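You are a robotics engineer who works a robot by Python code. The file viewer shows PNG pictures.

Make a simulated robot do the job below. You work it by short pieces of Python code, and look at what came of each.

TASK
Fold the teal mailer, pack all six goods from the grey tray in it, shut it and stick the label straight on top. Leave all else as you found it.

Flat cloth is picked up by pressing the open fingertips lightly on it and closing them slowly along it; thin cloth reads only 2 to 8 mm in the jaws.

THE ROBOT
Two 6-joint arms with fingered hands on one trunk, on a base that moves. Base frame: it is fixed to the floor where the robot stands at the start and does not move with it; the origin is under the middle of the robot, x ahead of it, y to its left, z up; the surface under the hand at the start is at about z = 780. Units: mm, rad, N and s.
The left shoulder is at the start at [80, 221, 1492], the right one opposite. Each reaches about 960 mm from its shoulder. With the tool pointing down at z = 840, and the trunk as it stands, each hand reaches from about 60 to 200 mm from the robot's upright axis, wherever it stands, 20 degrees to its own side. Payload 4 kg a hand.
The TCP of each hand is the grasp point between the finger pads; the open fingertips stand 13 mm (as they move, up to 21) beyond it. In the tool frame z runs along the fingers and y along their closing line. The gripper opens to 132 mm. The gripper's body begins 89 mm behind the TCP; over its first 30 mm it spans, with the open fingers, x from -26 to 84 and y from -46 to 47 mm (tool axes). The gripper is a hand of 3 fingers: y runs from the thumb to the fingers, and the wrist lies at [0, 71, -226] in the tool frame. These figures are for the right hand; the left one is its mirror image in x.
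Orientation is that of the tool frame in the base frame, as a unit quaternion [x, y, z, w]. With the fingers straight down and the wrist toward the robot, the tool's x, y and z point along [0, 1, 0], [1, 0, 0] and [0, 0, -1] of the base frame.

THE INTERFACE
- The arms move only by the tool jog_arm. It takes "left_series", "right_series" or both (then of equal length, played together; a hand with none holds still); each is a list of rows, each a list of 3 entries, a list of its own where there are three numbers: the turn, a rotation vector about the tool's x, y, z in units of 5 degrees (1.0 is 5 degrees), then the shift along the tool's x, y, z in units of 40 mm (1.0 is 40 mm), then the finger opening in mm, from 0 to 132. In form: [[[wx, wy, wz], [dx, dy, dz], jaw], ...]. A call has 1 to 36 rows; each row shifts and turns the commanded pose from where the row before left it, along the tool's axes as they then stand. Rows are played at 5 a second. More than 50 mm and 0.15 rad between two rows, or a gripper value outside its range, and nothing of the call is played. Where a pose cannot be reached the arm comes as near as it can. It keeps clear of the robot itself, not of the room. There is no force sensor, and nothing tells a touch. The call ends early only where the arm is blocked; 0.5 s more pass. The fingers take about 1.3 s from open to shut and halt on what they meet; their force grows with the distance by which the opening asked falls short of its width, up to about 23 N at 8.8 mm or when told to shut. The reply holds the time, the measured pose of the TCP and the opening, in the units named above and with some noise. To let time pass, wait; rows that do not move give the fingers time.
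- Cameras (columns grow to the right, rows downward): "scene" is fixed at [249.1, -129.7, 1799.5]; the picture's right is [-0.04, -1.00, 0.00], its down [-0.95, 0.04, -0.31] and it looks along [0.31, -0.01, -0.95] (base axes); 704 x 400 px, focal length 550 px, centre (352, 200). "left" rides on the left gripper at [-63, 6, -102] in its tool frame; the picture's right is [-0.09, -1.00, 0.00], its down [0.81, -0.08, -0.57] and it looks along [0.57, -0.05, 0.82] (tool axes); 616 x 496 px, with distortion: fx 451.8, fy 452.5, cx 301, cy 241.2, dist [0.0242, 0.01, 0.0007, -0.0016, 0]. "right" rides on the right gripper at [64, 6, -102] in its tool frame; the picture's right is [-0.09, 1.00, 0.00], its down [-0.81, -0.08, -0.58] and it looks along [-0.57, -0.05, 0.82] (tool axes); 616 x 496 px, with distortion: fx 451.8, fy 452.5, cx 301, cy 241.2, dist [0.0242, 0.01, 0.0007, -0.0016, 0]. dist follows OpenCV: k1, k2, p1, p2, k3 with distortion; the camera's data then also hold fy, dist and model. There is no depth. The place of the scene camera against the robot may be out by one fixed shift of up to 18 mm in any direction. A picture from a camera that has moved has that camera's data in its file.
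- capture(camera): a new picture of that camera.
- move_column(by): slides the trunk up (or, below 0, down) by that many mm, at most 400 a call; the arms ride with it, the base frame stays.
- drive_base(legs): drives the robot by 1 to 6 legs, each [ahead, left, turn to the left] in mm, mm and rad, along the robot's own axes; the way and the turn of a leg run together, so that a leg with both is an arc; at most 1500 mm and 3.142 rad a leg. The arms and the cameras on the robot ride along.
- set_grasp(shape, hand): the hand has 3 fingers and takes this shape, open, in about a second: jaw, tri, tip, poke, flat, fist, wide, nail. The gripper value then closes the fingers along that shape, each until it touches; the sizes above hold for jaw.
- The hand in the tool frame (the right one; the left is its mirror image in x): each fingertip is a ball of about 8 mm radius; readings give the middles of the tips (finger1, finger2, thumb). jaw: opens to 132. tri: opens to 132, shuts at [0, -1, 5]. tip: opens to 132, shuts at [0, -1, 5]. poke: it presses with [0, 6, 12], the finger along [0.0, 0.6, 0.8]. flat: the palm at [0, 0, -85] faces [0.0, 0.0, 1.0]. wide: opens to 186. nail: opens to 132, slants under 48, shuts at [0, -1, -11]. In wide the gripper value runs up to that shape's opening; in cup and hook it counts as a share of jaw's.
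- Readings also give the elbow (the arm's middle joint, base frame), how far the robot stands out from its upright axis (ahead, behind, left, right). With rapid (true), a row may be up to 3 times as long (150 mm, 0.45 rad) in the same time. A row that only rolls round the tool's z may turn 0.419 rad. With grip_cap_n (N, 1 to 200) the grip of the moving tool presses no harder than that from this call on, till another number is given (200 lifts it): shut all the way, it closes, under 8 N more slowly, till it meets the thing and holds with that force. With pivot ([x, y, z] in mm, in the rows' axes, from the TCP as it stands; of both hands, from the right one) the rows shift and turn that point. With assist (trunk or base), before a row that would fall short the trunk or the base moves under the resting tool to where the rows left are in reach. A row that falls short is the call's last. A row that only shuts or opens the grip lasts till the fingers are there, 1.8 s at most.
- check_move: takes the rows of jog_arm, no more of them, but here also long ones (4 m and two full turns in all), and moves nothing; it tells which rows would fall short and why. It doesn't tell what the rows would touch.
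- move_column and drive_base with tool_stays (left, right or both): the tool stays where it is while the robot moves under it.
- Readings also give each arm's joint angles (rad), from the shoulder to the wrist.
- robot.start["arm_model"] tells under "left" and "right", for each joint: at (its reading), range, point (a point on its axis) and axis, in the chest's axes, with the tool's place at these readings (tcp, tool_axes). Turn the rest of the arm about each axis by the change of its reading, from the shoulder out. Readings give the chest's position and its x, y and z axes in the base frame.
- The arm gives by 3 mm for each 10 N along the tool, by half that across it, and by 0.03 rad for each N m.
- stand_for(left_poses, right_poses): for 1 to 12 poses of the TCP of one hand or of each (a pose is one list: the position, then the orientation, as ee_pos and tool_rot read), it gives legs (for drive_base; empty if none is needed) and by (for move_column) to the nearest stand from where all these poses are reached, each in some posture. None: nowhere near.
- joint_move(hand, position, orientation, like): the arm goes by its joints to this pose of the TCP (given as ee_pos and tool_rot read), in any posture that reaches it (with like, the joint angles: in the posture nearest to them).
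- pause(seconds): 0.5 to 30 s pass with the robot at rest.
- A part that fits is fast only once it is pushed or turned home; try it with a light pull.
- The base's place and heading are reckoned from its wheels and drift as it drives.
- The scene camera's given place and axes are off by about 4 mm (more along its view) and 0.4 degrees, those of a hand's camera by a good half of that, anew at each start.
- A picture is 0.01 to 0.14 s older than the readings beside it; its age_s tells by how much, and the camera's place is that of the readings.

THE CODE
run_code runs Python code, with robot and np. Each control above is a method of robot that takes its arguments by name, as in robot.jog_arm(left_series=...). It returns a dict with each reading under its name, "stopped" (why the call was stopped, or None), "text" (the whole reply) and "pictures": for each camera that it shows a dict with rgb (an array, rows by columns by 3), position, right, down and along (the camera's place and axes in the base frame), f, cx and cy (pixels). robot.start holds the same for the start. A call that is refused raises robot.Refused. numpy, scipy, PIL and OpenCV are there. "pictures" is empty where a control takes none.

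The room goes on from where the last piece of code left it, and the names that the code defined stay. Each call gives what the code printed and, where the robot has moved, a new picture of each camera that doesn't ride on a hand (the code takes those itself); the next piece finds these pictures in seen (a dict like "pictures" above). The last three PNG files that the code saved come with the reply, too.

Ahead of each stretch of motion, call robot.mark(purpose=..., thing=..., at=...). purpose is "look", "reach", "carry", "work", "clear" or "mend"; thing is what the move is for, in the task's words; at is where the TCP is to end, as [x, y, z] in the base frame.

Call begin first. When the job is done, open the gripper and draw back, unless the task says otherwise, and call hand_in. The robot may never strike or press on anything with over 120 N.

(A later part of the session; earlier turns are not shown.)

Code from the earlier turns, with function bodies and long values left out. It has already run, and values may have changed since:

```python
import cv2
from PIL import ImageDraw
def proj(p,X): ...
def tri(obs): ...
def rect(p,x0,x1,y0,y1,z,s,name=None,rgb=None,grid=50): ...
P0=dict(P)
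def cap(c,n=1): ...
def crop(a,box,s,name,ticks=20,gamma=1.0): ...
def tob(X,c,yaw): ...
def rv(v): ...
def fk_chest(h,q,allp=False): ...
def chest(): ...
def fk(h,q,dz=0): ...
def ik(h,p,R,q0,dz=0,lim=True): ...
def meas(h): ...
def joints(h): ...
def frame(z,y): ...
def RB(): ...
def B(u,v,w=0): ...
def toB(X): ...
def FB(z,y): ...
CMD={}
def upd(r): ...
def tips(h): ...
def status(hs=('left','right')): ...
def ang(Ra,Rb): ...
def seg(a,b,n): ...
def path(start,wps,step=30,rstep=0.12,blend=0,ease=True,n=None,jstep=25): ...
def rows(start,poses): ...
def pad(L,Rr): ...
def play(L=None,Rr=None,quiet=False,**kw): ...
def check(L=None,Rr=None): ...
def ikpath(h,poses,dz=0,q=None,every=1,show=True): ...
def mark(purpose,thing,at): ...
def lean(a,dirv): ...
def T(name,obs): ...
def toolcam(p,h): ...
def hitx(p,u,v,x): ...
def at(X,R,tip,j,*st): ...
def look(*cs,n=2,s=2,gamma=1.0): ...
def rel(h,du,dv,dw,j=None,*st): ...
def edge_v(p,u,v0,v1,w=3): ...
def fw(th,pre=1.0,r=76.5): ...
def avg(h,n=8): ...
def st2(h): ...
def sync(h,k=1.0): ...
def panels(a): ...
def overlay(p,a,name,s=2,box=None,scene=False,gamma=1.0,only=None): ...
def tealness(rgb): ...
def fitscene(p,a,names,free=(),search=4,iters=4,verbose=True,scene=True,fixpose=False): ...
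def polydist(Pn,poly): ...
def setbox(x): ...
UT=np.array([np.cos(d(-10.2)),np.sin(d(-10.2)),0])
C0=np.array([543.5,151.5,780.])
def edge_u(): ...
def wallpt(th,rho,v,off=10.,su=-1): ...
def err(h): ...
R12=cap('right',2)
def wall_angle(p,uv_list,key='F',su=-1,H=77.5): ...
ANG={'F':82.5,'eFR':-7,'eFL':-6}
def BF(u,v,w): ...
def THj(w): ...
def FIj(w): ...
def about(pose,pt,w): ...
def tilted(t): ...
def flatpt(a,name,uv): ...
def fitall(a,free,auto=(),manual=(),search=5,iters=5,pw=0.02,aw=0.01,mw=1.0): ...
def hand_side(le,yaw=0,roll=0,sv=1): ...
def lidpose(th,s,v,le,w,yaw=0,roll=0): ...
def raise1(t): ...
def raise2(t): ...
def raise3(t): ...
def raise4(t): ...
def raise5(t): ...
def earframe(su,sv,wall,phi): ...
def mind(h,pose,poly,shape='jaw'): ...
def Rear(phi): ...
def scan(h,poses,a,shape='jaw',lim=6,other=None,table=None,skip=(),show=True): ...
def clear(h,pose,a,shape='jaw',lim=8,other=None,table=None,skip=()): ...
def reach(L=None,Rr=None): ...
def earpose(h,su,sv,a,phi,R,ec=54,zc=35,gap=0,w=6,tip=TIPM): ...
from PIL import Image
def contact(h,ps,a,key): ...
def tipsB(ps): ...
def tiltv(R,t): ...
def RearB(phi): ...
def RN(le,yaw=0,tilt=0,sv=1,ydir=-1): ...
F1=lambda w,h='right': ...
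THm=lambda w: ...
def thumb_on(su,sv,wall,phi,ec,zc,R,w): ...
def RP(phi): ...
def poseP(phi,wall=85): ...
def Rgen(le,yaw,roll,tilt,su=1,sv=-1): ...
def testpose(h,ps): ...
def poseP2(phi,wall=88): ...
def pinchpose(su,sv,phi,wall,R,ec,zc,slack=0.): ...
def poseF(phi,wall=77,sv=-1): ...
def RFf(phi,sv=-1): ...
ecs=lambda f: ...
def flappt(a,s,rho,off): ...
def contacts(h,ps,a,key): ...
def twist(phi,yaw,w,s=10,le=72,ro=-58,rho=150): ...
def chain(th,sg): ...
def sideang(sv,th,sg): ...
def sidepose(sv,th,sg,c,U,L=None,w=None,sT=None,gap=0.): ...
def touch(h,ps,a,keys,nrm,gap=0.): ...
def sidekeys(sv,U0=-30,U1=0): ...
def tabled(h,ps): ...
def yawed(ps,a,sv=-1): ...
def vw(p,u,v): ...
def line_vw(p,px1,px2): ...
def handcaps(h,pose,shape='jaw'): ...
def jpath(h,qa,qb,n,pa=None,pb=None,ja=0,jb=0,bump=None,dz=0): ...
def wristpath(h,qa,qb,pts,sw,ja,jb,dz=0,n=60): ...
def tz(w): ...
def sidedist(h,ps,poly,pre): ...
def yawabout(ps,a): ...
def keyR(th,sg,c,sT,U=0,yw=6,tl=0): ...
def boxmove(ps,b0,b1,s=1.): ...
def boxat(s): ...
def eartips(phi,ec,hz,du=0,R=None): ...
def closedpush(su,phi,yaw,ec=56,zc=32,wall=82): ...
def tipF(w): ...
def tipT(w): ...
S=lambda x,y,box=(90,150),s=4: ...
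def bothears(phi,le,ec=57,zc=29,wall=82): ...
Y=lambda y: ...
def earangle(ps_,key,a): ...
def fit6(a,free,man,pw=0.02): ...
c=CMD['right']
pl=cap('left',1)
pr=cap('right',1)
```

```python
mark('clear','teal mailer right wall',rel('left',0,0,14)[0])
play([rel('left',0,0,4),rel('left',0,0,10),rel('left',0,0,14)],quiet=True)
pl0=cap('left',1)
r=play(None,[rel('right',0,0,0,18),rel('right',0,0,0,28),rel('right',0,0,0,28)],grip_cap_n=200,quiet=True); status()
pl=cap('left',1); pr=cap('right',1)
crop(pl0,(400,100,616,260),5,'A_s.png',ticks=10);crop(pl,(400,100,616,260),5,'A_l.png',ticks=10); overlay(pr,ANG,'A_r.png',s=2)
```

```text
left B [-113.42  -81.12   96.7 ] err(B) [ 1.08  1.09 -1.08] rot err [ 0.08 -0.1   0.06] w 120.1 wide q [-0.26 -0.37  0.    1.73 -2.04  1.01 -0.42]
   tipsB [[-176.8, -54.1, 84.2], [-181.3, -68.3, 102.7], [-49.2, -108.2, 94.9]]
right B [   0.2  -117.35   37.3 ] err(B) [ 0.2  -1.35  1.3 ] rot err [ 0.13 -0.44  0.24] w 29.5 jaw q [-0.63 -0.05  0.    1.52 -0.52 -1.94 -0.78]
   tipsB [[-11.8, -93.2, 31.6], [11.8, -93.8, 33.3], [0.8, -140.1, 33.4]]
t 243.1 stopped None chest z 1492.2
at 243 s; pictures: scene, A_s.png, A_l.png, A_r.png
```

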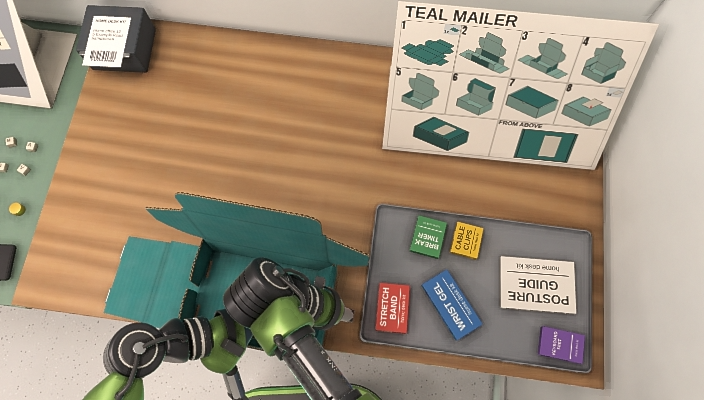

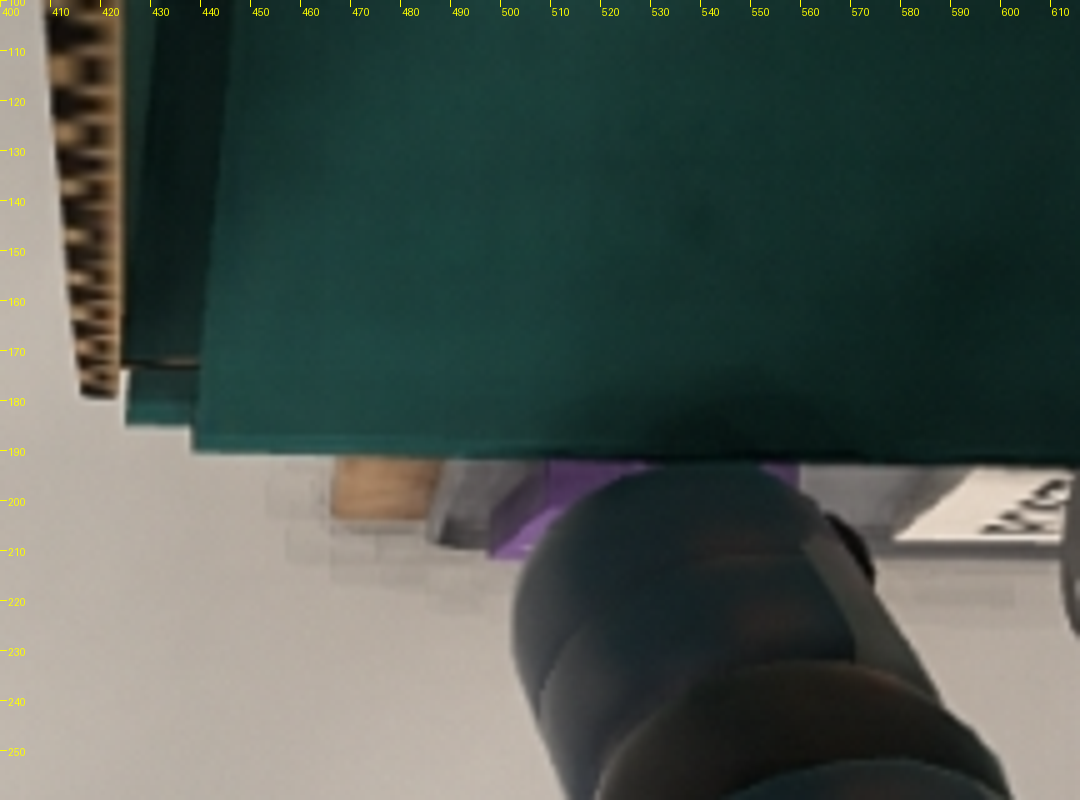

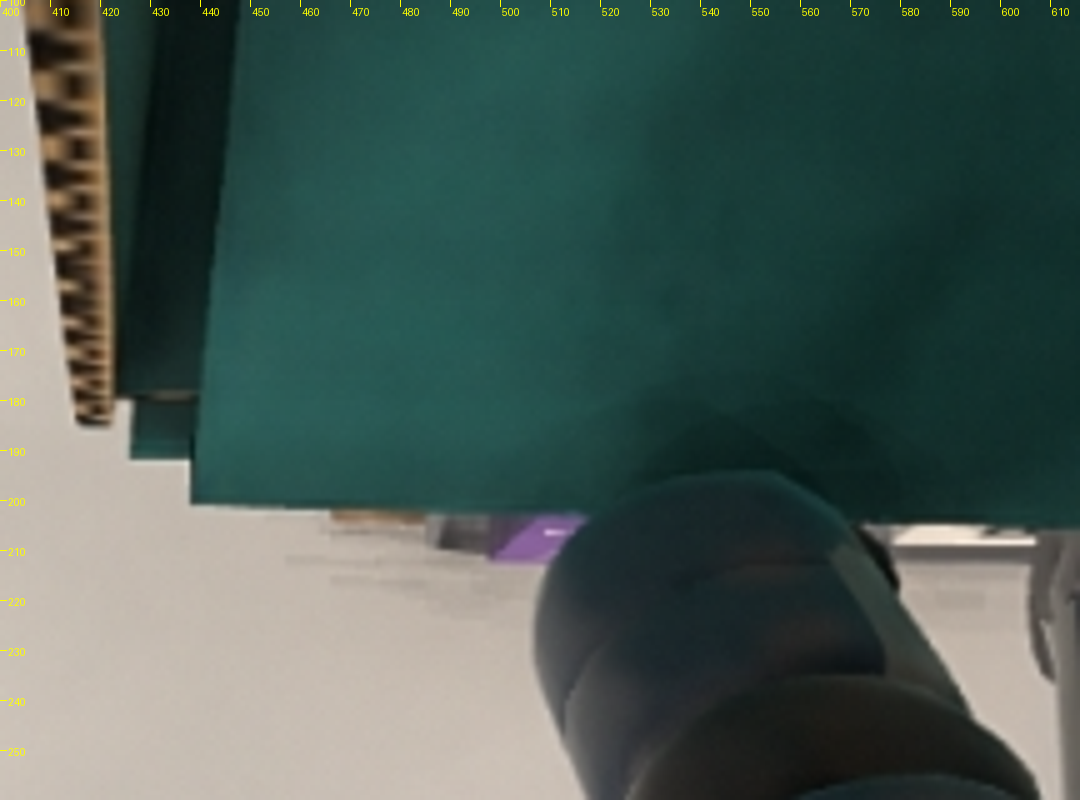

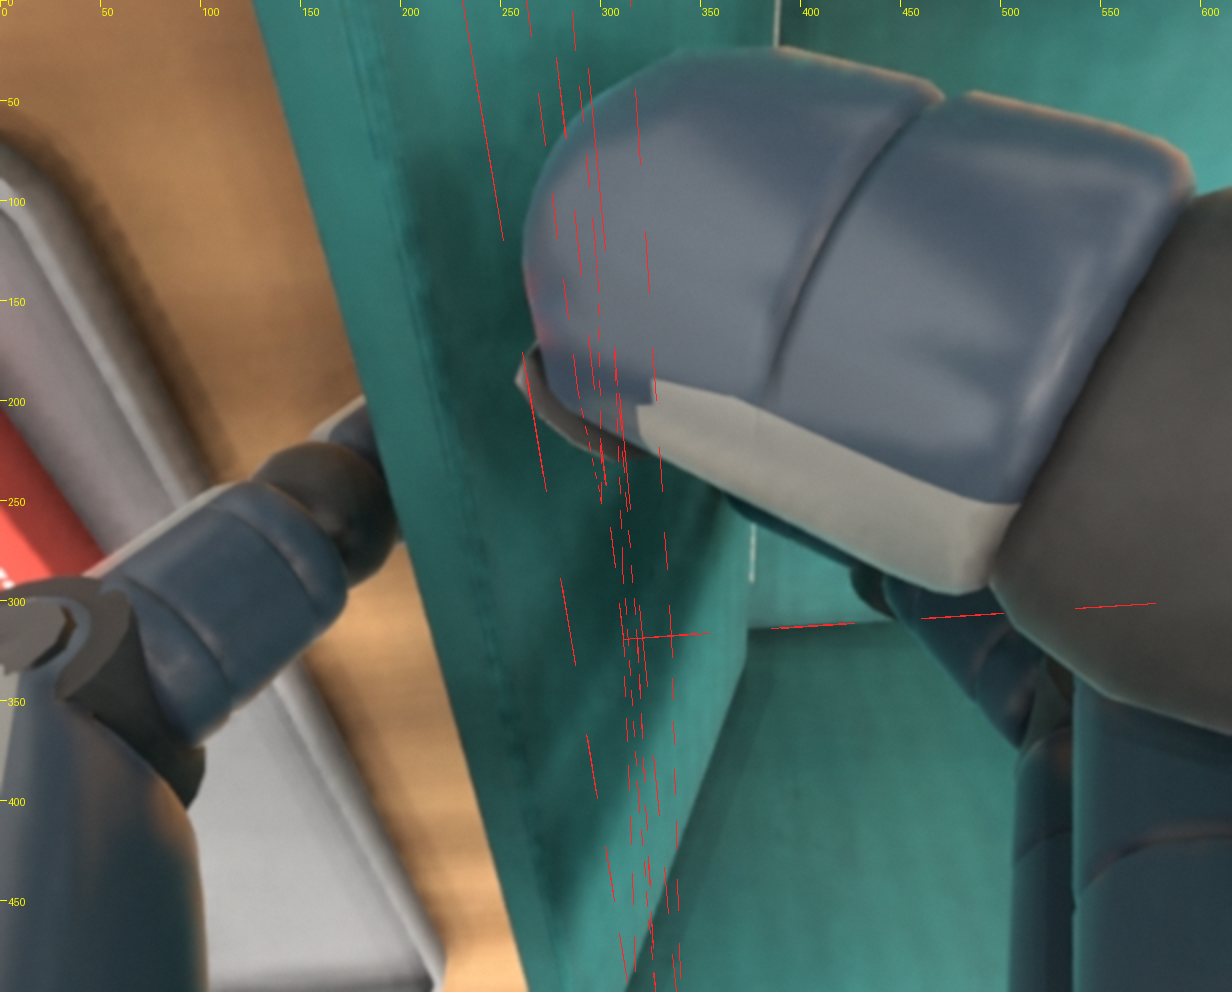

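```python
import os
print(os.getcwd(), sorted(os.listdir('.'))[:200])
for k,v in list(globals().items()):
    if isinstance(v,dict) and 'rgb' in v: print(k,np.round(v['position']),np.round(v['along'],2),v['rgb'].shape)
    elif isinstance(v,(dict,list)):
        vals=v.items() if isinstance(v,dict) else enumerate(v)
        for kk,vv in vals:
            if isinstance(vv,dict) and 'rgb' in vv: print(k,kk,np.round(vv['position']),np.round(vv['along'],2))
```

```text
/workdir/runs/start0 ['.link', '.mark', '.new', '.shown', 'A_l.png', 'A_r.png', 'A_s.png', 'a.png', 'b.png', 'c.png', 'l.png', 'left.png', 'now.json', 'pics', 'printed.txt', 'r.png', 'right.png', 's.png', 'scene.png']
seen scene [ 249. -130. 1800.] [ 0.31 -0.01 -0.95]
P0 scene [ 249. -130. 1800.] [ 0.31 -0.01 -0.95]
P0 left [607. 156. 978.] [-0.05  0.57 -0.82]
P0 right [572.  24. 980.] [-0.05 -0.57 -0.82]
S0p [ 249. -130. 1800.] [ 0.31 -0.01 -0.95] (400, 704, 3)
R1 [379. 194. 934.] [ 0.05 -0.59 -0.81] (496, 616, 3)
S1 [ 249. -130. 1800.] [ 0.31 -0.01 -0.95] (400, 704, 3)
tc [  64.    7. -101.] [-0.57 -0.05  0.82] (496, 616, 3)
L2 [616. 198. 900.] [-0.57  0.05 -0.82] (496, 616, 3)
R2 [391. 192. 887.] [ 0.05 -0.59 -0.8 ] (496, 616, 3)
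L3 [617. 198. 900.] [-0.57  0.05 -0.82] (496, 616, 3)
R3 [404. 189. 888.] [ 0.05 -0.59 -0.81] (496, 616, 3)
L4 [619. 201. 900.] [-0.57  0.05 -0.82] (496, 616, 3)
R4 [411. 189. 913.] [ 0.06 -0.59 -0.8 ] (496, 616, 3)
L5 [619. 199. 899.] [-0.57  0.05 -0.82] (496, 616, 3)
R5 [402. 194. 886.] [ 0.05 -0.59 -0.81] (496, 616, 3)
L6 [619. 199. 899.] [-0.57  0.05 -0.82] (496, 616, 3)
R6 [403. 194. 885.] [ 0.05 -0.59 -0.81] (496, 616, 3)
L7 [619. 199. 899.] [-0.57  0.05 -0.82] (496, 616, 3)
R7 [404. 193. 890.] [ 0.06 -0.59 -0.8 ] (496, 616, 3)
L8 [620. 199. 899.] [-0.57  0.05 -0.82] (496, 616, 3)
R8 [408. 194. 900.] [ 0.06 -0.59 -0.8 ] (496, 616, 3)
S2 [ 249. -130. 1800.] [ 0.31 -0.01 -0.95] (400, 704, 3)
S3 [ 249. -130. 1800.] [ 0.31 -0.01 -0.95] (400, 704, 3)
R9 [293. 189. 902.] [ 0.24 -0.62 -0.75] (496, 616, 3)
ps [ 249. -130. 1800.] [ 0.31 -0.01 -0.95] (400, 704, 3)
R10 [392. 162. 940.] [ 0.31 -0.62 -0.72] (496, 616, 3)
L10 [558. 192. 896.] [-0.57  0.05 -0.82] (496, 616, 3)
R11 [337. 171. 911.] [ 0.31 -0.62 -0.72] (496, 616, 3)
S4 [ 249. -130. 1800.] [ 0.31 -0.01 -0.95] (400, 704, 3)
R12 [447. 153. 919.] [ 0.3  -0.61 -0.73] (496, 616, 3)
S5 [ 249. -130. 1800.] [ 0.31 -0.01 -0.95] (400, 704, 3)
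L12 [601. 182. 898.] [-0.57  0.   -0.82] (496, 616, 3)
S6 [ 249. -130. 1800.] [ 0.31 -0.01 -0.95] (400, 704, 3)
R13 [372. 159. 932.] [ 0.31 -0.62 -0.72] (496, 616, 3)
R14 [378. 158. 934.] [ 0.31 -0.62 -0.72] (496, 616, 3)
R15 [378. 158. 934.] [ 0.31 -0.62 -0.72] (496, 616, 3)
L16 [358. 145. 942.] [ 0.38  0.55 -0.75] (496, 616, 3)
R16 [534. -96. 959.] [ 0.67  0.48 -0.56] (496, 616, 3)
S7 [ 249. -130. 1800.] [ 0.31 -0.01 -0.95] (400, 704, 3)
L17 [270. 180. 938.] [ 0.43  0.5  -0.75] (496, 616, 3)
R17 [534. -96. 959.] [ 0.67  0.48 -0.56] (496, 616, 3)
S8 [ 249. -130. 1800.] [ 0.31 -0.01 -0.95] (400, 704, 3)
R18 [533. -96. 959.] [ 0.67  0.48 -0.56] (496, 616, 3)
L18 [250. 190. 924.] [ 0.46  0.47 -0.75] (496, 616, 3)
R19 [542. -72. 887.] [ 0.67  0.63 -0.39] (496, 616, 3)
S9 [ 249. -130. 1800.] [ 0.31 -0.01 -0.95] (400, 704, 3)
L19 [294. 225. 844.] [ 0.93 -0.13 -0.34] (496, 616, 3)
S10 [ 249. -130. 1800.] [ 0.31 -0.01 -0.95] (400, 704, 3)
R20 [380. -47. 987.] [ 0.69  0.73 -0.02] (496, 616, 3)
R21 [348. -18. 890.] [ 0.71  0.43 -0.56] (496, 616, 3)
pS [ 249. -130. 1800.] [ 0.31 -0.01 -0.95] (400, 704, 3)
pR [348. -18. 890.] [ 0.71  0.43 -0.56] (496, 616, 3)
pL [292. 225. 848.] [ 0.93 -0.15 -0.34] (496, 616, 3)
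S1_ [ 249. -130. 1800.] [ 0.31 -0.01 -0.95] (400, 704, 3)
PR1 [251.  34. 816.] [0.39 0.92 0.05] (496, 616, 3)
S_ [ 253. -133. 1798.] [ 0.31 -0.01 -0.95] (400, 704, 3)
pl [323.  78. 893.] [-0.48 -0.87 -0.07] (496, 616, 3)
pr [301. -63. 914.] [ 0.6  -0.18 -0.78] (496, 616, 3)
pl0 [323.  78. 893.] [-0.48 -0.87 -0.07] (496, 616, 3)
at 243 s; pictures: none, as the robot has not moved
```

```python
crop(P0['left'],(0,0,616,496),2,'A_l.png',ticks=50); crop(P0['right'],(0,0,616,496),2,'A_r.png',ticks=50); crop(R12,(0,0,616,496),2,'A_s.png',ticks=50)
```

```text
at 243 s; pictures: A_l.png, A_r.png, A_s.png
```

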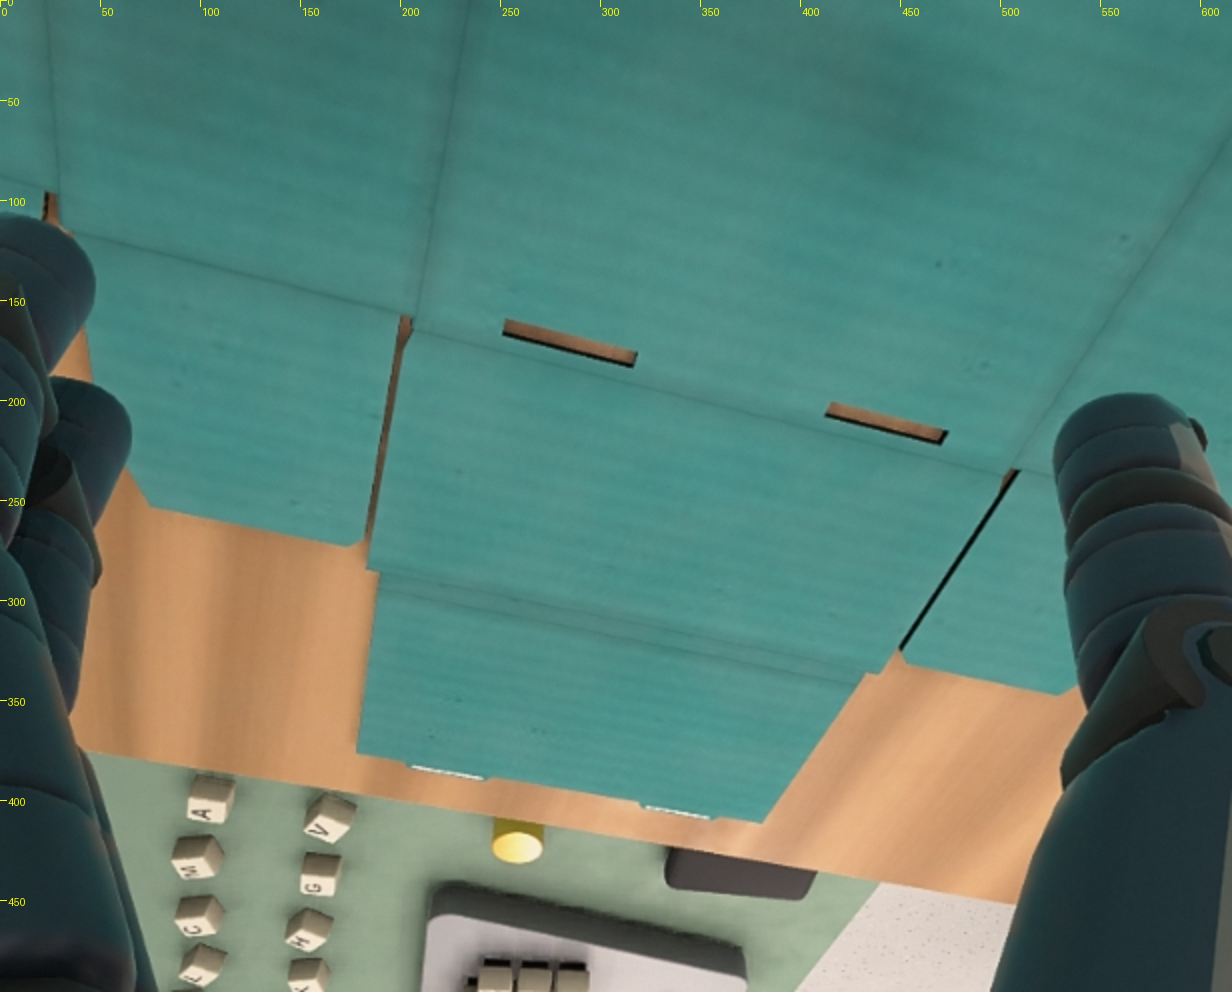

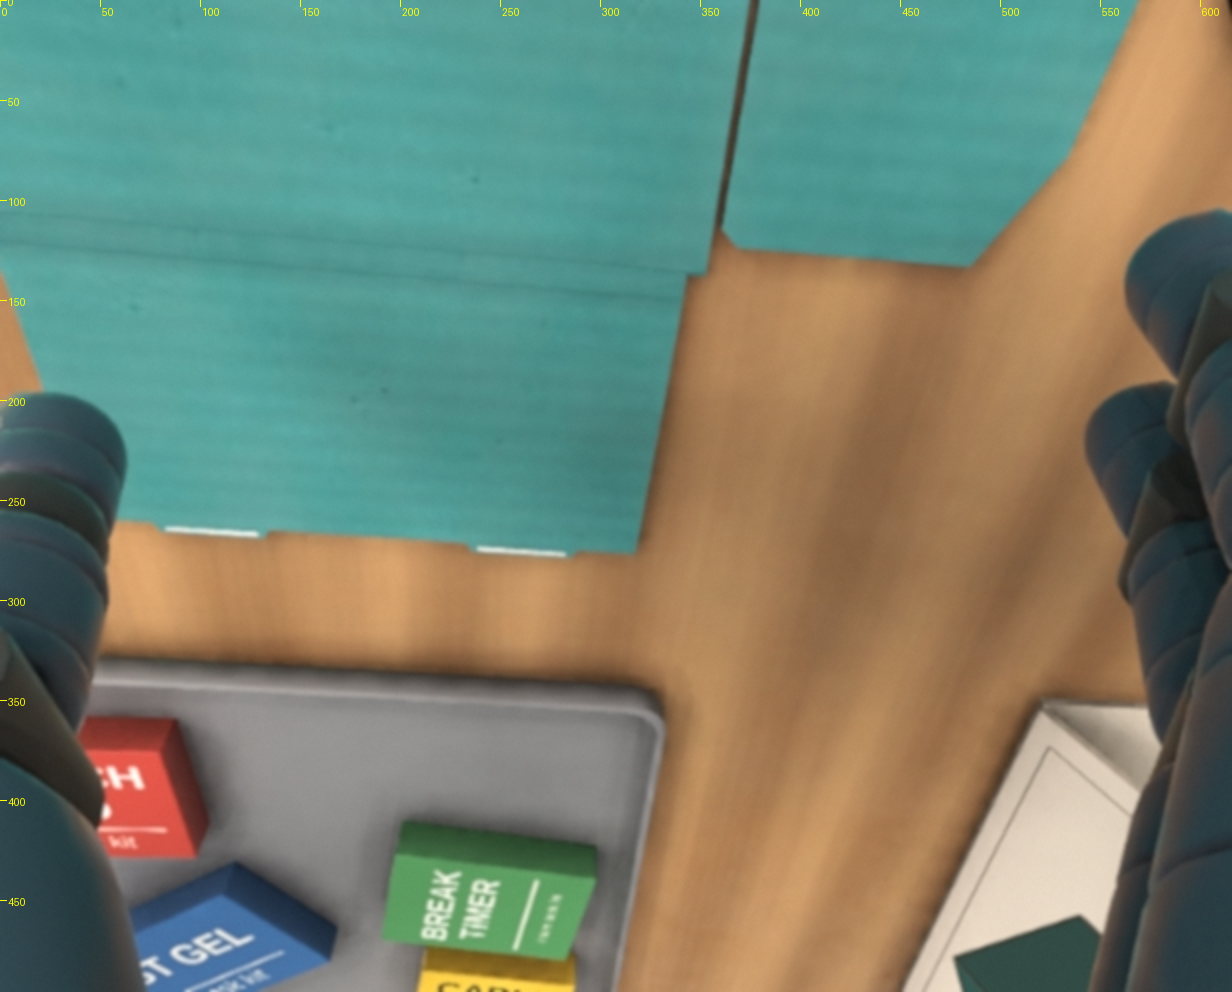

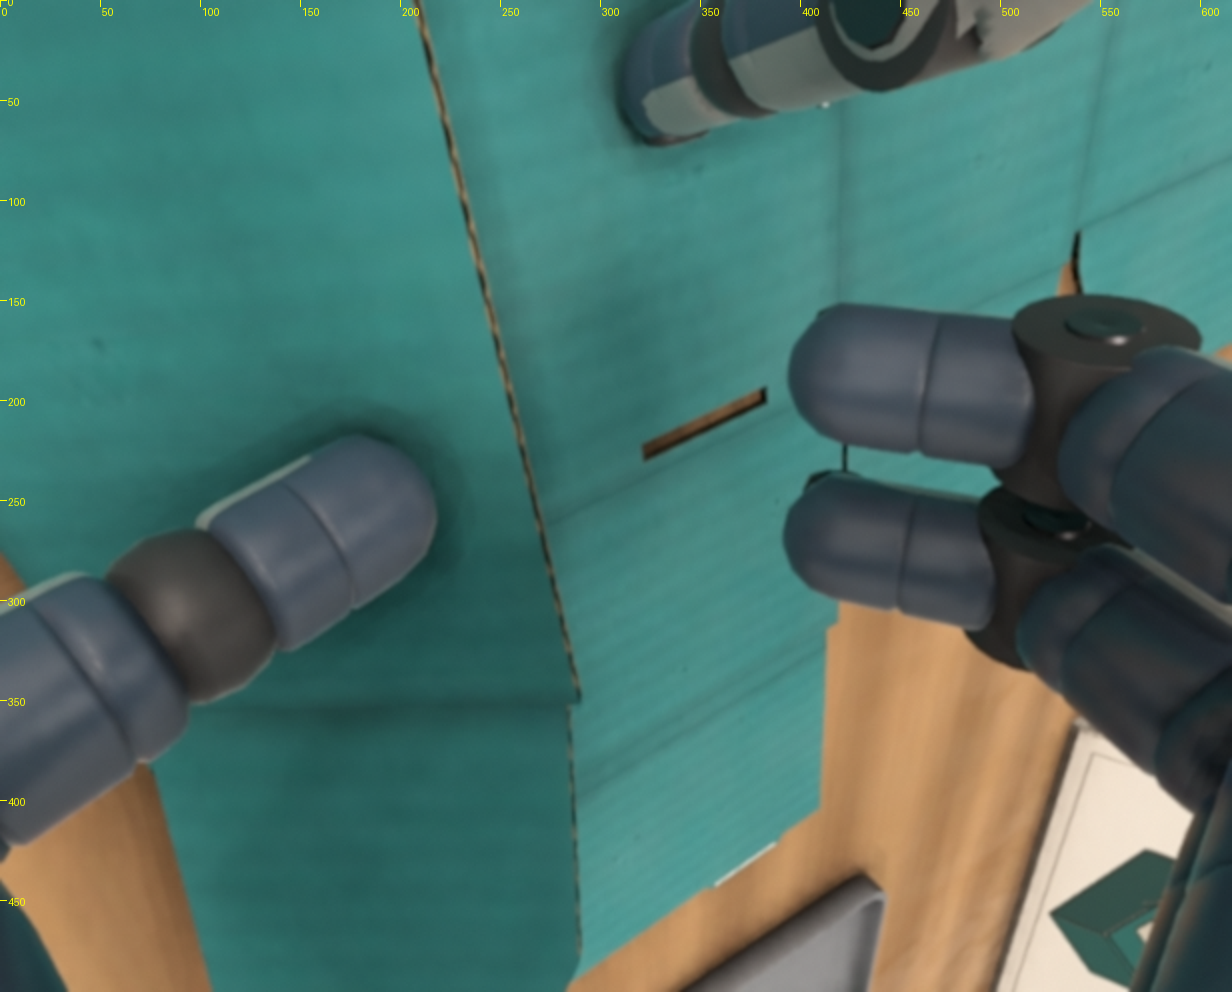

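```python
from scipy.ndimage import map_coordinates
VT=np.array([-UT[1],UT[0],0])
def rectb(p,u0,u1,v0,v1,z,s):
    us=np.arange(u0,u1,1/s); vs=np.arange(v0,v1,1/s)
    X=C0+us[:,None,None]*UT+vs[None,:,None]*VT+[0,0,z]
    uv=proj(p,X).astype(np.float32)-0.5
    return cv2.remap(p['rgb'].astype(np.float32),uv[...,0],uv[...,1],cv2.INTER_CUBIC),us,vs
o,us,vs=rectb(P0['left'],-90,90,100,295,2,6)
im=Image.fromarray(np.clip((o-40)*1.6,0,255).astype(np.uint8)); dr=ImageDraw.Draw(im)
for v in range(100,295,10): dr.text(((v-100)*6,0),'|'+str(v),fill=(255,255,0))
for u in range(-90,90,10): dr.text((0,(u+90)*6),'_'+str(u),fill=(255,255,0))
im.save('A_l.png')
def prof(u0,u1,v0,v1,ch=1):
    m=(us>=u0)&(us<u1); k=(vs>=v0)&(vs<v1); return vs[k],o[m][:,k].mean(0)
for nm,(u0,u1,v0,v1) in {'slot':(32,52,108,124),'slot2':(-50,-32,108,124),'strip':(30,50,195,211),'end':(10,22,274,288),'end2':(62,70,274,288),'tab':(36,48,274,288)}.items():
    v,c=prof(u0,u1,v0,v1); print(nm,[(round(float(x),1),int(y[0]),int(y[1])) for x,y in zip(v[::3],c[::3])])
```

```text
slot [(108.0, 77, 141), (108.5, 85, 139), (109.0, 103, 133), (109.5, 117, 117), (110.0, 128, 105), (110.5, 132, 100), (111.0, 129, 96), (111.5, 124, 93), (112.0, 119, 92), (112.5, 94, 74), (113.0, 28, 22), (113.5, 13, 27), (114.0, 64, 100), (114.5, 86, 138), (115.0, 75, 134), (115.5, 71, 132), (116.0, 70, 131), (116.5, 70, 130), (117.0, 69, 130), (117.5, 66, 126), (118.0, 62, 122), (118.5, 66, 125), (119.0, 70, 129), (119.5, 71, 131), (120.0, 71, 132), (120.5, 71, 133), (121.0, 71, 134), (121.5, 71, 134), (122.0, 71, 135), (122.5, 71, 136), (123.0, 71, 137), (123.5, 71, 137)]
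slot2 [(108.0, 79, 144), (108.5, 84, 143), (109.0, 98, 140), (109.5, 118, 130), (110.0, 132, 117), (110.5, 140, 109), (111.0, 140, 104), (111.5, 136, 101), (112.0, 133, 100), (112.5, 122, 95), (113.0, 64, 49), (113.5, 13, 16), (114.0, 39, 64), (114.5, 86, 131), (115.0, 85, 141), (115.5, 76, 136), (116.0, 73, 134), (116.5, 72, 133), (117.0, 71, 132), (117.5, 69, 131), (118.0, 65, 126), (118.5, 64, 125), (119.0, 70, 130), (119.5, 72, 132), (120.0, 72, 133), (120.5, 72, 134), (121.0, 72, 135), (121.5, 73, 136), (122.0, 73, 137), (122.5, 74, 138), (123.0, 74, 138), (123.5, 74, 139)]
strip [(195.0, 71, 125), (195.5, 72, 126), (196.0, 75, 129), (196.5, 76, 130), (197.0, 76, 131), (197.5, 77, 131), (198.0, 78, 132), (198.5, 78, 132), (199.0, 78, 132), (199.5, 77, 131), (200.0, 77, 131), (200.5, 77, 131), (201.0, 75, 129), (201.5, 71, 126), (202.0, 69, 125), (202.5, 71, 128), (203.0, 73, 130), (203.5, 74, 132), (204.0, 75, 133), (204.5, 76, 135), (205.0, 77, 136), (205.5, 78, 138), (206.0, 79, 140), (206.5, 80, 142), (207.0, 80, 144), (207.5, 81, 144), (208.0, 80, 144), (208.5, 80, 143), (209.0, 79, 142), (209.5, 78, 141), (210.0, 78, 141), (210.5, 78, 141)]
end [(274.0, 87, 151), (274.5, 90, 152), (275.0, 95, 151), (275.5, 103, 149), (276.0, 115, 148), (276.5, 133, 148), (277.0, 152, 150), (277.5, 167, 149), (278.0, 177, 147), (278.5, 184, 145), (279.0, 187, 143), (279.5, 189, 143), (280.0, 190, 143), (280.5, 191, 143), (281.0, 191, 143), (281.5, 191, 143), (282.0, 191, 143), (282.5, 191, 143), (283.0, 191, 143), (283.5, 191, 143), (284.0, 192, 143), (284.5, 192, 143), (285.0, 192, 143), (285.5, 192, 143), (286.0, 193, 144), (286.5, 193, 144), (287.0, 193, 144), (287.5, 193, 144)]
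end2 [(274.0, 82, 142), (274.5, 85, 141), (275.0, 90, 139), (275.5, 100, 138), (276.0, 116, 139), (276.5, 137, 142), (277.0, 156, 144), (277.5, 169, 142), (278.0, 177, 140), (278.5, 182, 138), (279.0, 185, 138), (279.5, 186, 138), (280.0, 187, 138), (280.5, 187, 138), (281.0, 187, 138), (281.5, 188, 138), (282.0, 188, 138), (282.5, 188, 138), (283.0, 188, 138), (283.5, 189, 139), (284.0, 189, 139), (284.5, 190, 139), (285.0, 189, 139), (285.5, 189, 139), (286.0, 190, 139), (286.5, 190, 140), (287.0, 190, 140), (287.5, 190, 139)]
tab [(274.0, 82, 146), (274.5, 82, 147), (275.0, 83, 147), (275.5, 83, 145), (276.0, 83, 141), (276.5, 86, 138), (277.0, 100, 144), (277.5, 132, 167), (278.0, 174, 197), (278.5, 199, 211), (279.0, 197, 196), (279.5, 184, 170), (280.0, 180, 156), (280.5, 189, 154), (281.0, 198, 156), (281.5, 205, 157), (282.0, 208, 158), (282.5, 209, 158), (283.0, 210, 158), (283.5, 210, 158), (284.0, 210, 158), (284.5, 211, 159), (285.0, 211, 159), (285.5, 211, 159), (286.0, 211, 159), (286.5, 211, 159), (287.0, 212, 159), (287.5, 212, 160)]
at 243 s; pictures: A_l.png
```

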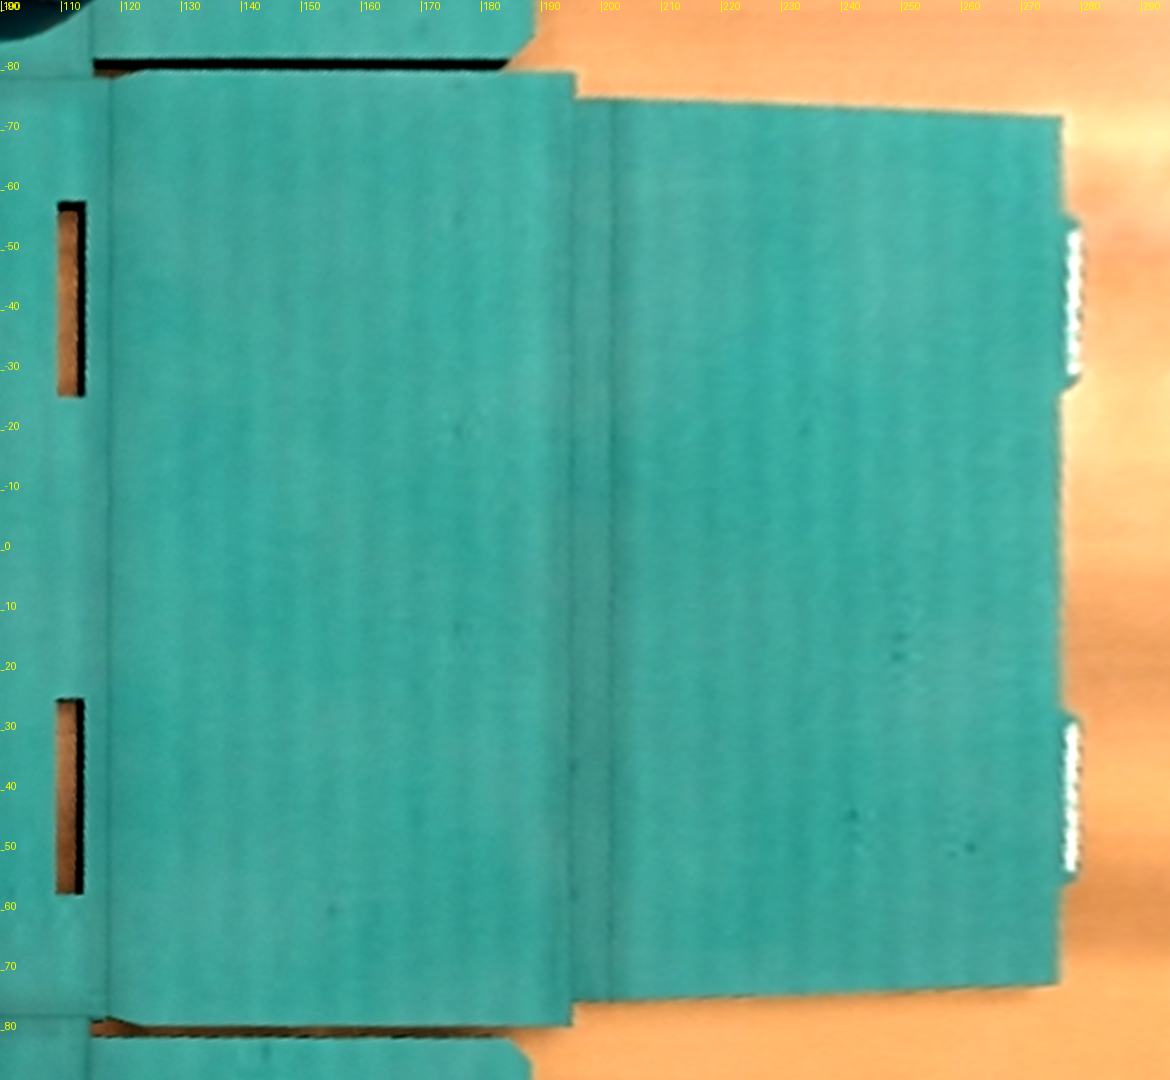

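```python
c=CMD['right']; mark('mend','teal mailer right inner wall',c[0])
r=play(None,[[c[0],c[1],14.],[c[0],c[1],0.],[c[0],c[1],0.]],grip_cap_n=5,quiet=True)
r=upd(robot.pause(seconds=0.6)); status()
ps=cap('scene',1); pl=cap('left',2); pr=cap('right',1)
crop(pl,(400,100,616,260),5,'A_l.png',ticks=10); overlay(pr,ANG,'A_r.png',s=2)
```

```text
left B [-113.4   -81.22   96.7 ] err(B) [ 1.1   0.99 -1.08] rot err [ 0.08 -0.1   0.06] w 120.1 wide q [-0.26 -0.37  0.    1.73 -2.04  1.01 -0.42]
   tipsB [[-176.8, -54.2, 84.2], [-181.3, -68.4, 102.7], [-49.2, -108.3, 94.9]]
right B [  -0.42 -117.28   36.2 ] err(B) [-0.42 -1.28  0.2 ] rot err [ 0.13 -0.44  0.24] w 19.2 jaw q [-0.63 -0.05  0.    1.52 -0.52 -1.94 -0.78]
   tipsB [[-11.8, -99.8, 30.5], [11.5, -100.5, 33.0], [0.5, -133.5, 33.4]]
t 244.9 stopped None chest z 1492.2
at 245 s; pictures: scene, A_l.png, A_r.png
```

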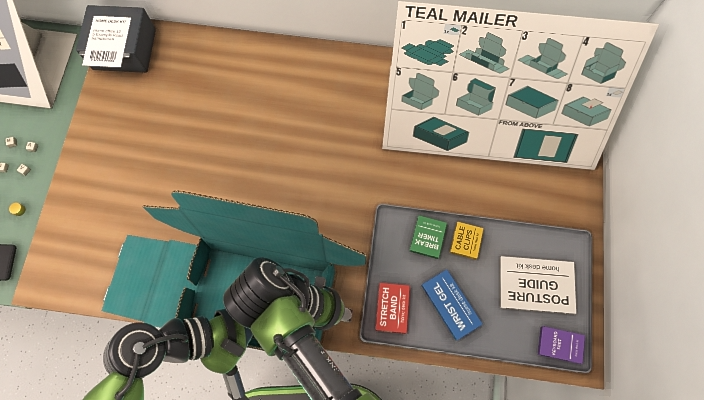

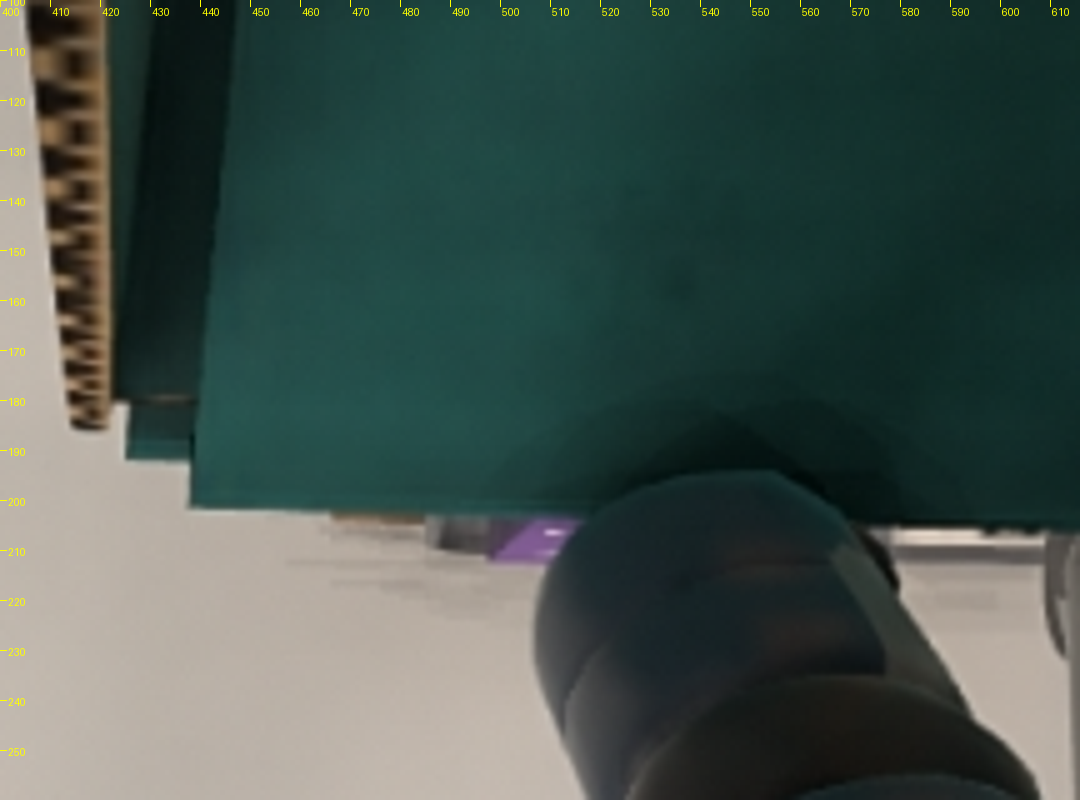

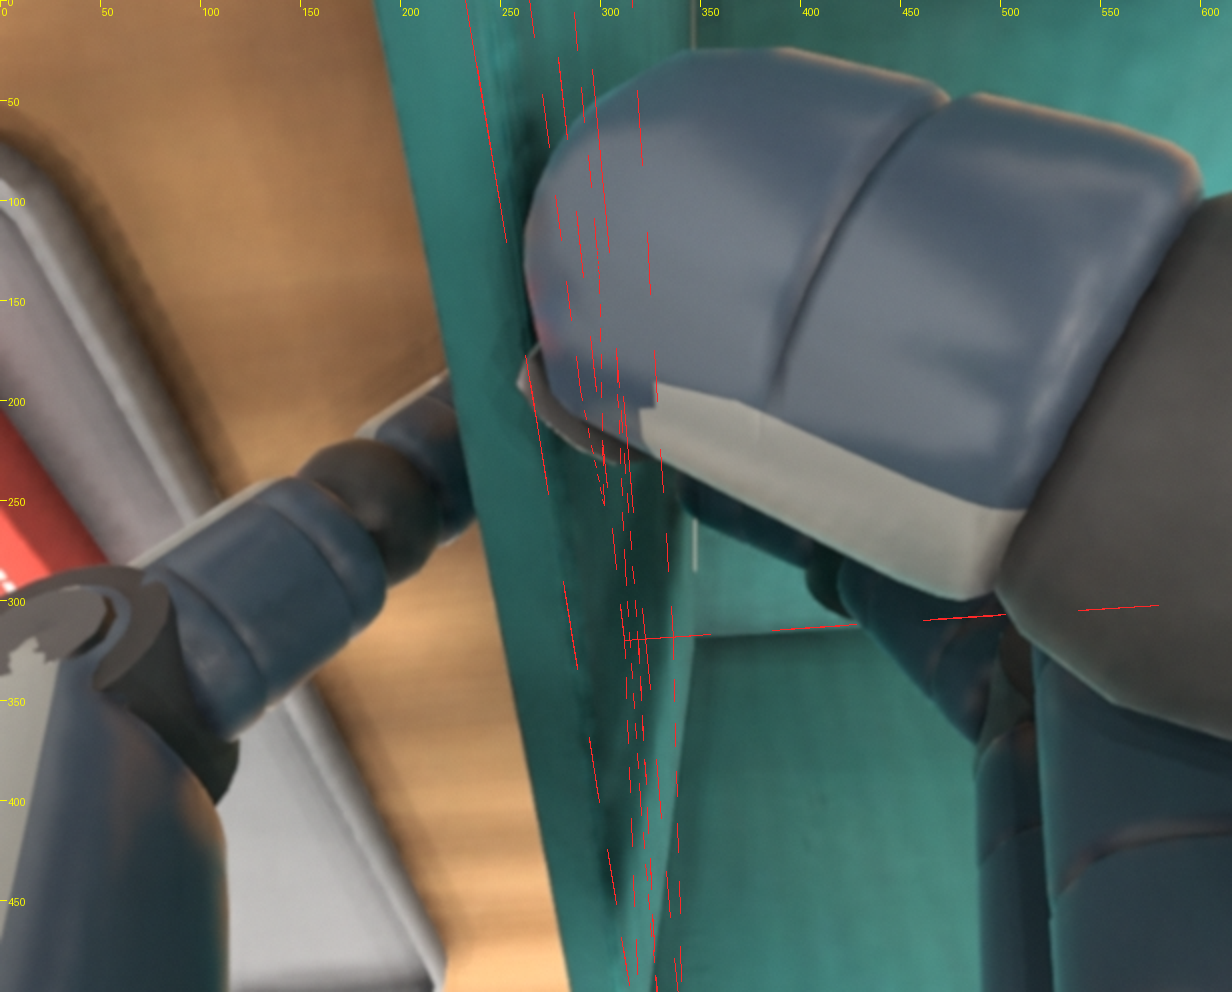

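```python
r=play(None,[[c[0],c[1],0.]]*3,grip_cap_n=9,quiet=True); status(['right'])
pl=cap('left',2); pr=cap('right',1)
crop(pl,(400,100,616,260),5,'A_l.png',ticks=10); overlay(pr,ANG,'A_r.png',s=2)
```

```text
right B [  -0.42 -117.28   36.  ] err(B) [-0.42 -1.28  0.  ] rot err [ 0.13 -0.44  0.24] w 13.8 jaw q [-0.63 -0.05  0.    1.51 -0.52 -1.94 -0.78]
   tipsB [[-12.3, -104.1, 31.5], [11.9, -104.7, 33.4], [-0.5, -127.9, 32.8]]
t 246.2 stopped None chest z 1492.2
at 246 s; pictures: scene, A_l.png, A_r.png
```

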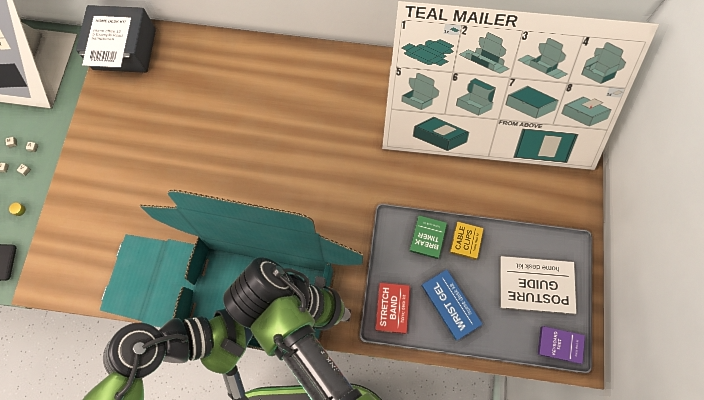

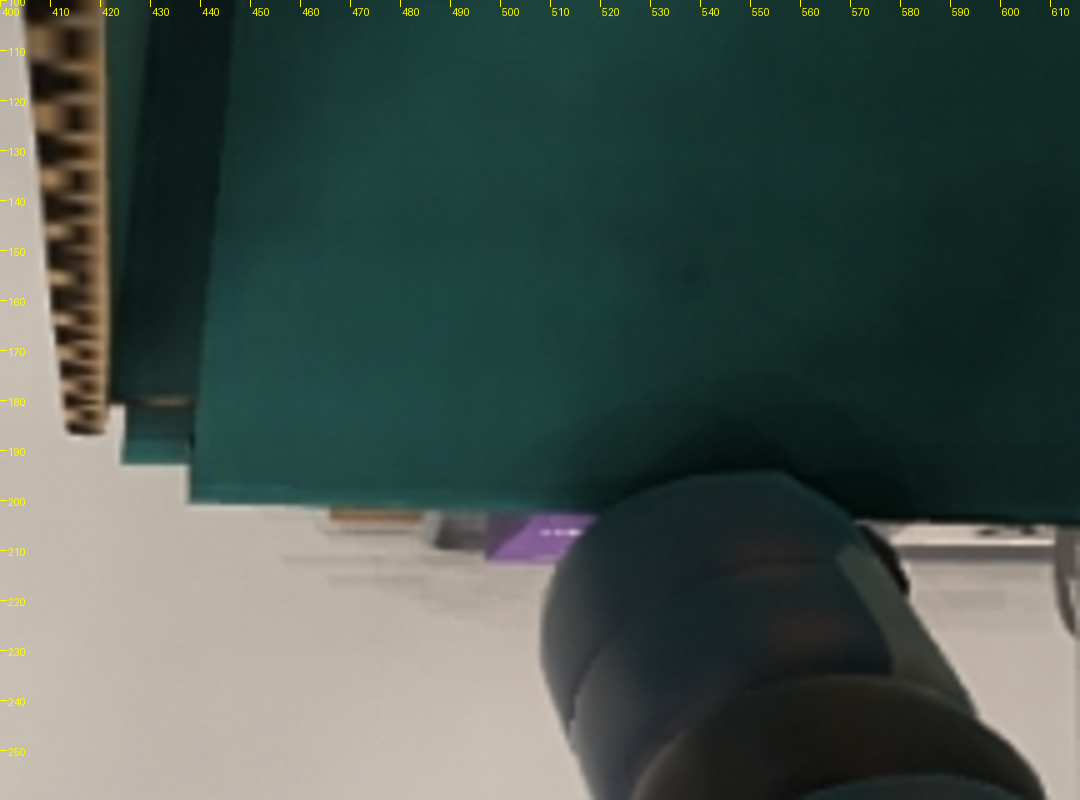

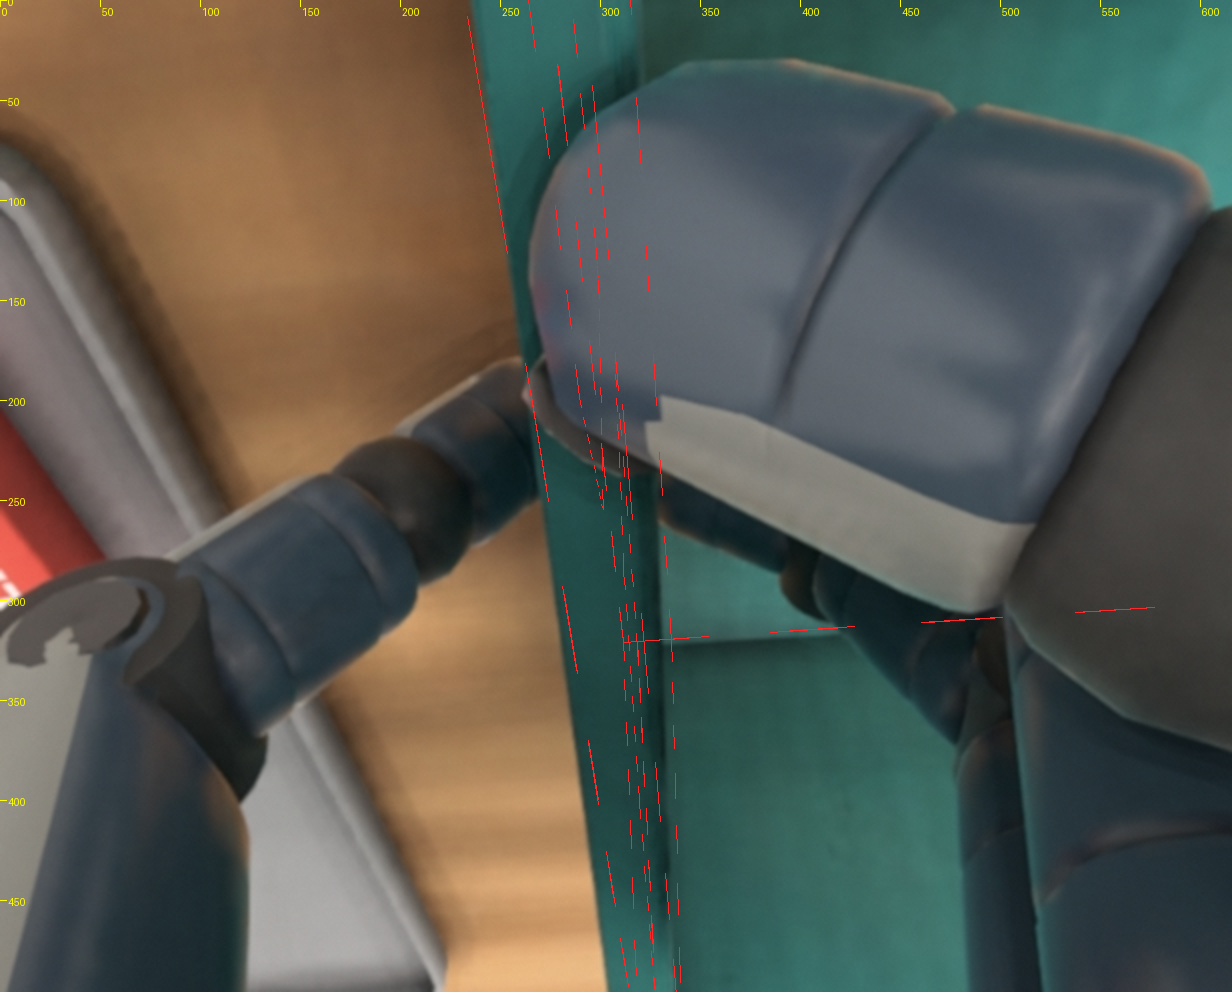

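```python
mark('work','teal mailer right wall top',rel('left',0,-2,-9)[0])
play([rel('left',0,-1.5,-2),rel('left',0,-2,-5.5),rel('left',0,-2,-9),rel('left',0,-2,-9)],quiet=True); status()
pl0=cap('left',2)
mark('work','teal mailer right inner wall',c[0])
r=play(None,[[c[0],c[1],0.]]*3,grip_cap_n=200,quiet=True); status()
pl=cap('left',2); pr=cap('right',1)
crop(pl0,(400,140,616,240),5,'A_s.png',ticks=10);crop(pl,(400,140,616,240),5,'A_l.png',ticks=10); overlay(pr,ANG,'A_r.png',s=2)
```

```text
left B [-112.37  -84.99   91.1 ] err(B) [ 2.13 -0.77  2.32] rot err [-0.46 -1.67  0.28] w 121.0 wide q [-0.27 -0.38  0.    1.71 -2.    0.99 -0.47]
   tipsB [[-175.5, -58.4, 76.6], [-180.5, -72.4, 95.1], [-47.4, -112.1, 91.0]]
right B [   1.11 -117.77   35.5 ] err(B) [ 1.11 -1.77 -0.5 ] rot err [ 0.13 -0.44  0.24] w 8.4 jaw q [-0.63 -0.05  0.    1.51 -0.52 -1.94 -0.78]
   tipsB [[-10.8, -106.7, 30.8], [13.5, -106.4, 31.5], [0.9, -128.8, 31.4]]
t 247.6 stopped None chest z 1492.3
left B [-112.    -84.81   91.1 ] err(B) [ 2.5  -0.59  2.32] rot err [-0.53 -1.74  0.33] w 121.1 wide q [-0.27 -0.38  0.    1.71 -2.    0.98 -0.47]
   tipsB [[-175.1, -58.2, 76.5], [-180.1, -72.2, 95.0], [-47.0, -111.9, 91.1]]
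right B [   1.13 -117.86   35.  ] err(B) [ 1.13 -1.86 -1.  ] rot err [ 0.13 -0.44  0.24] w 8.8 jaw q [-0.63 -0.05  0.    1.51 -0.52 -1.94 -0.78]
   tipsB [[-9.7, -107.7, 29.7], [13.8, -107.7, 32.1], [1.0, -127.7, 32.2]]
t 248.4 stopped None chest z 1492.2
at 248 s; pictures: scene, A_s.png, A_l.png, A_r.png
```

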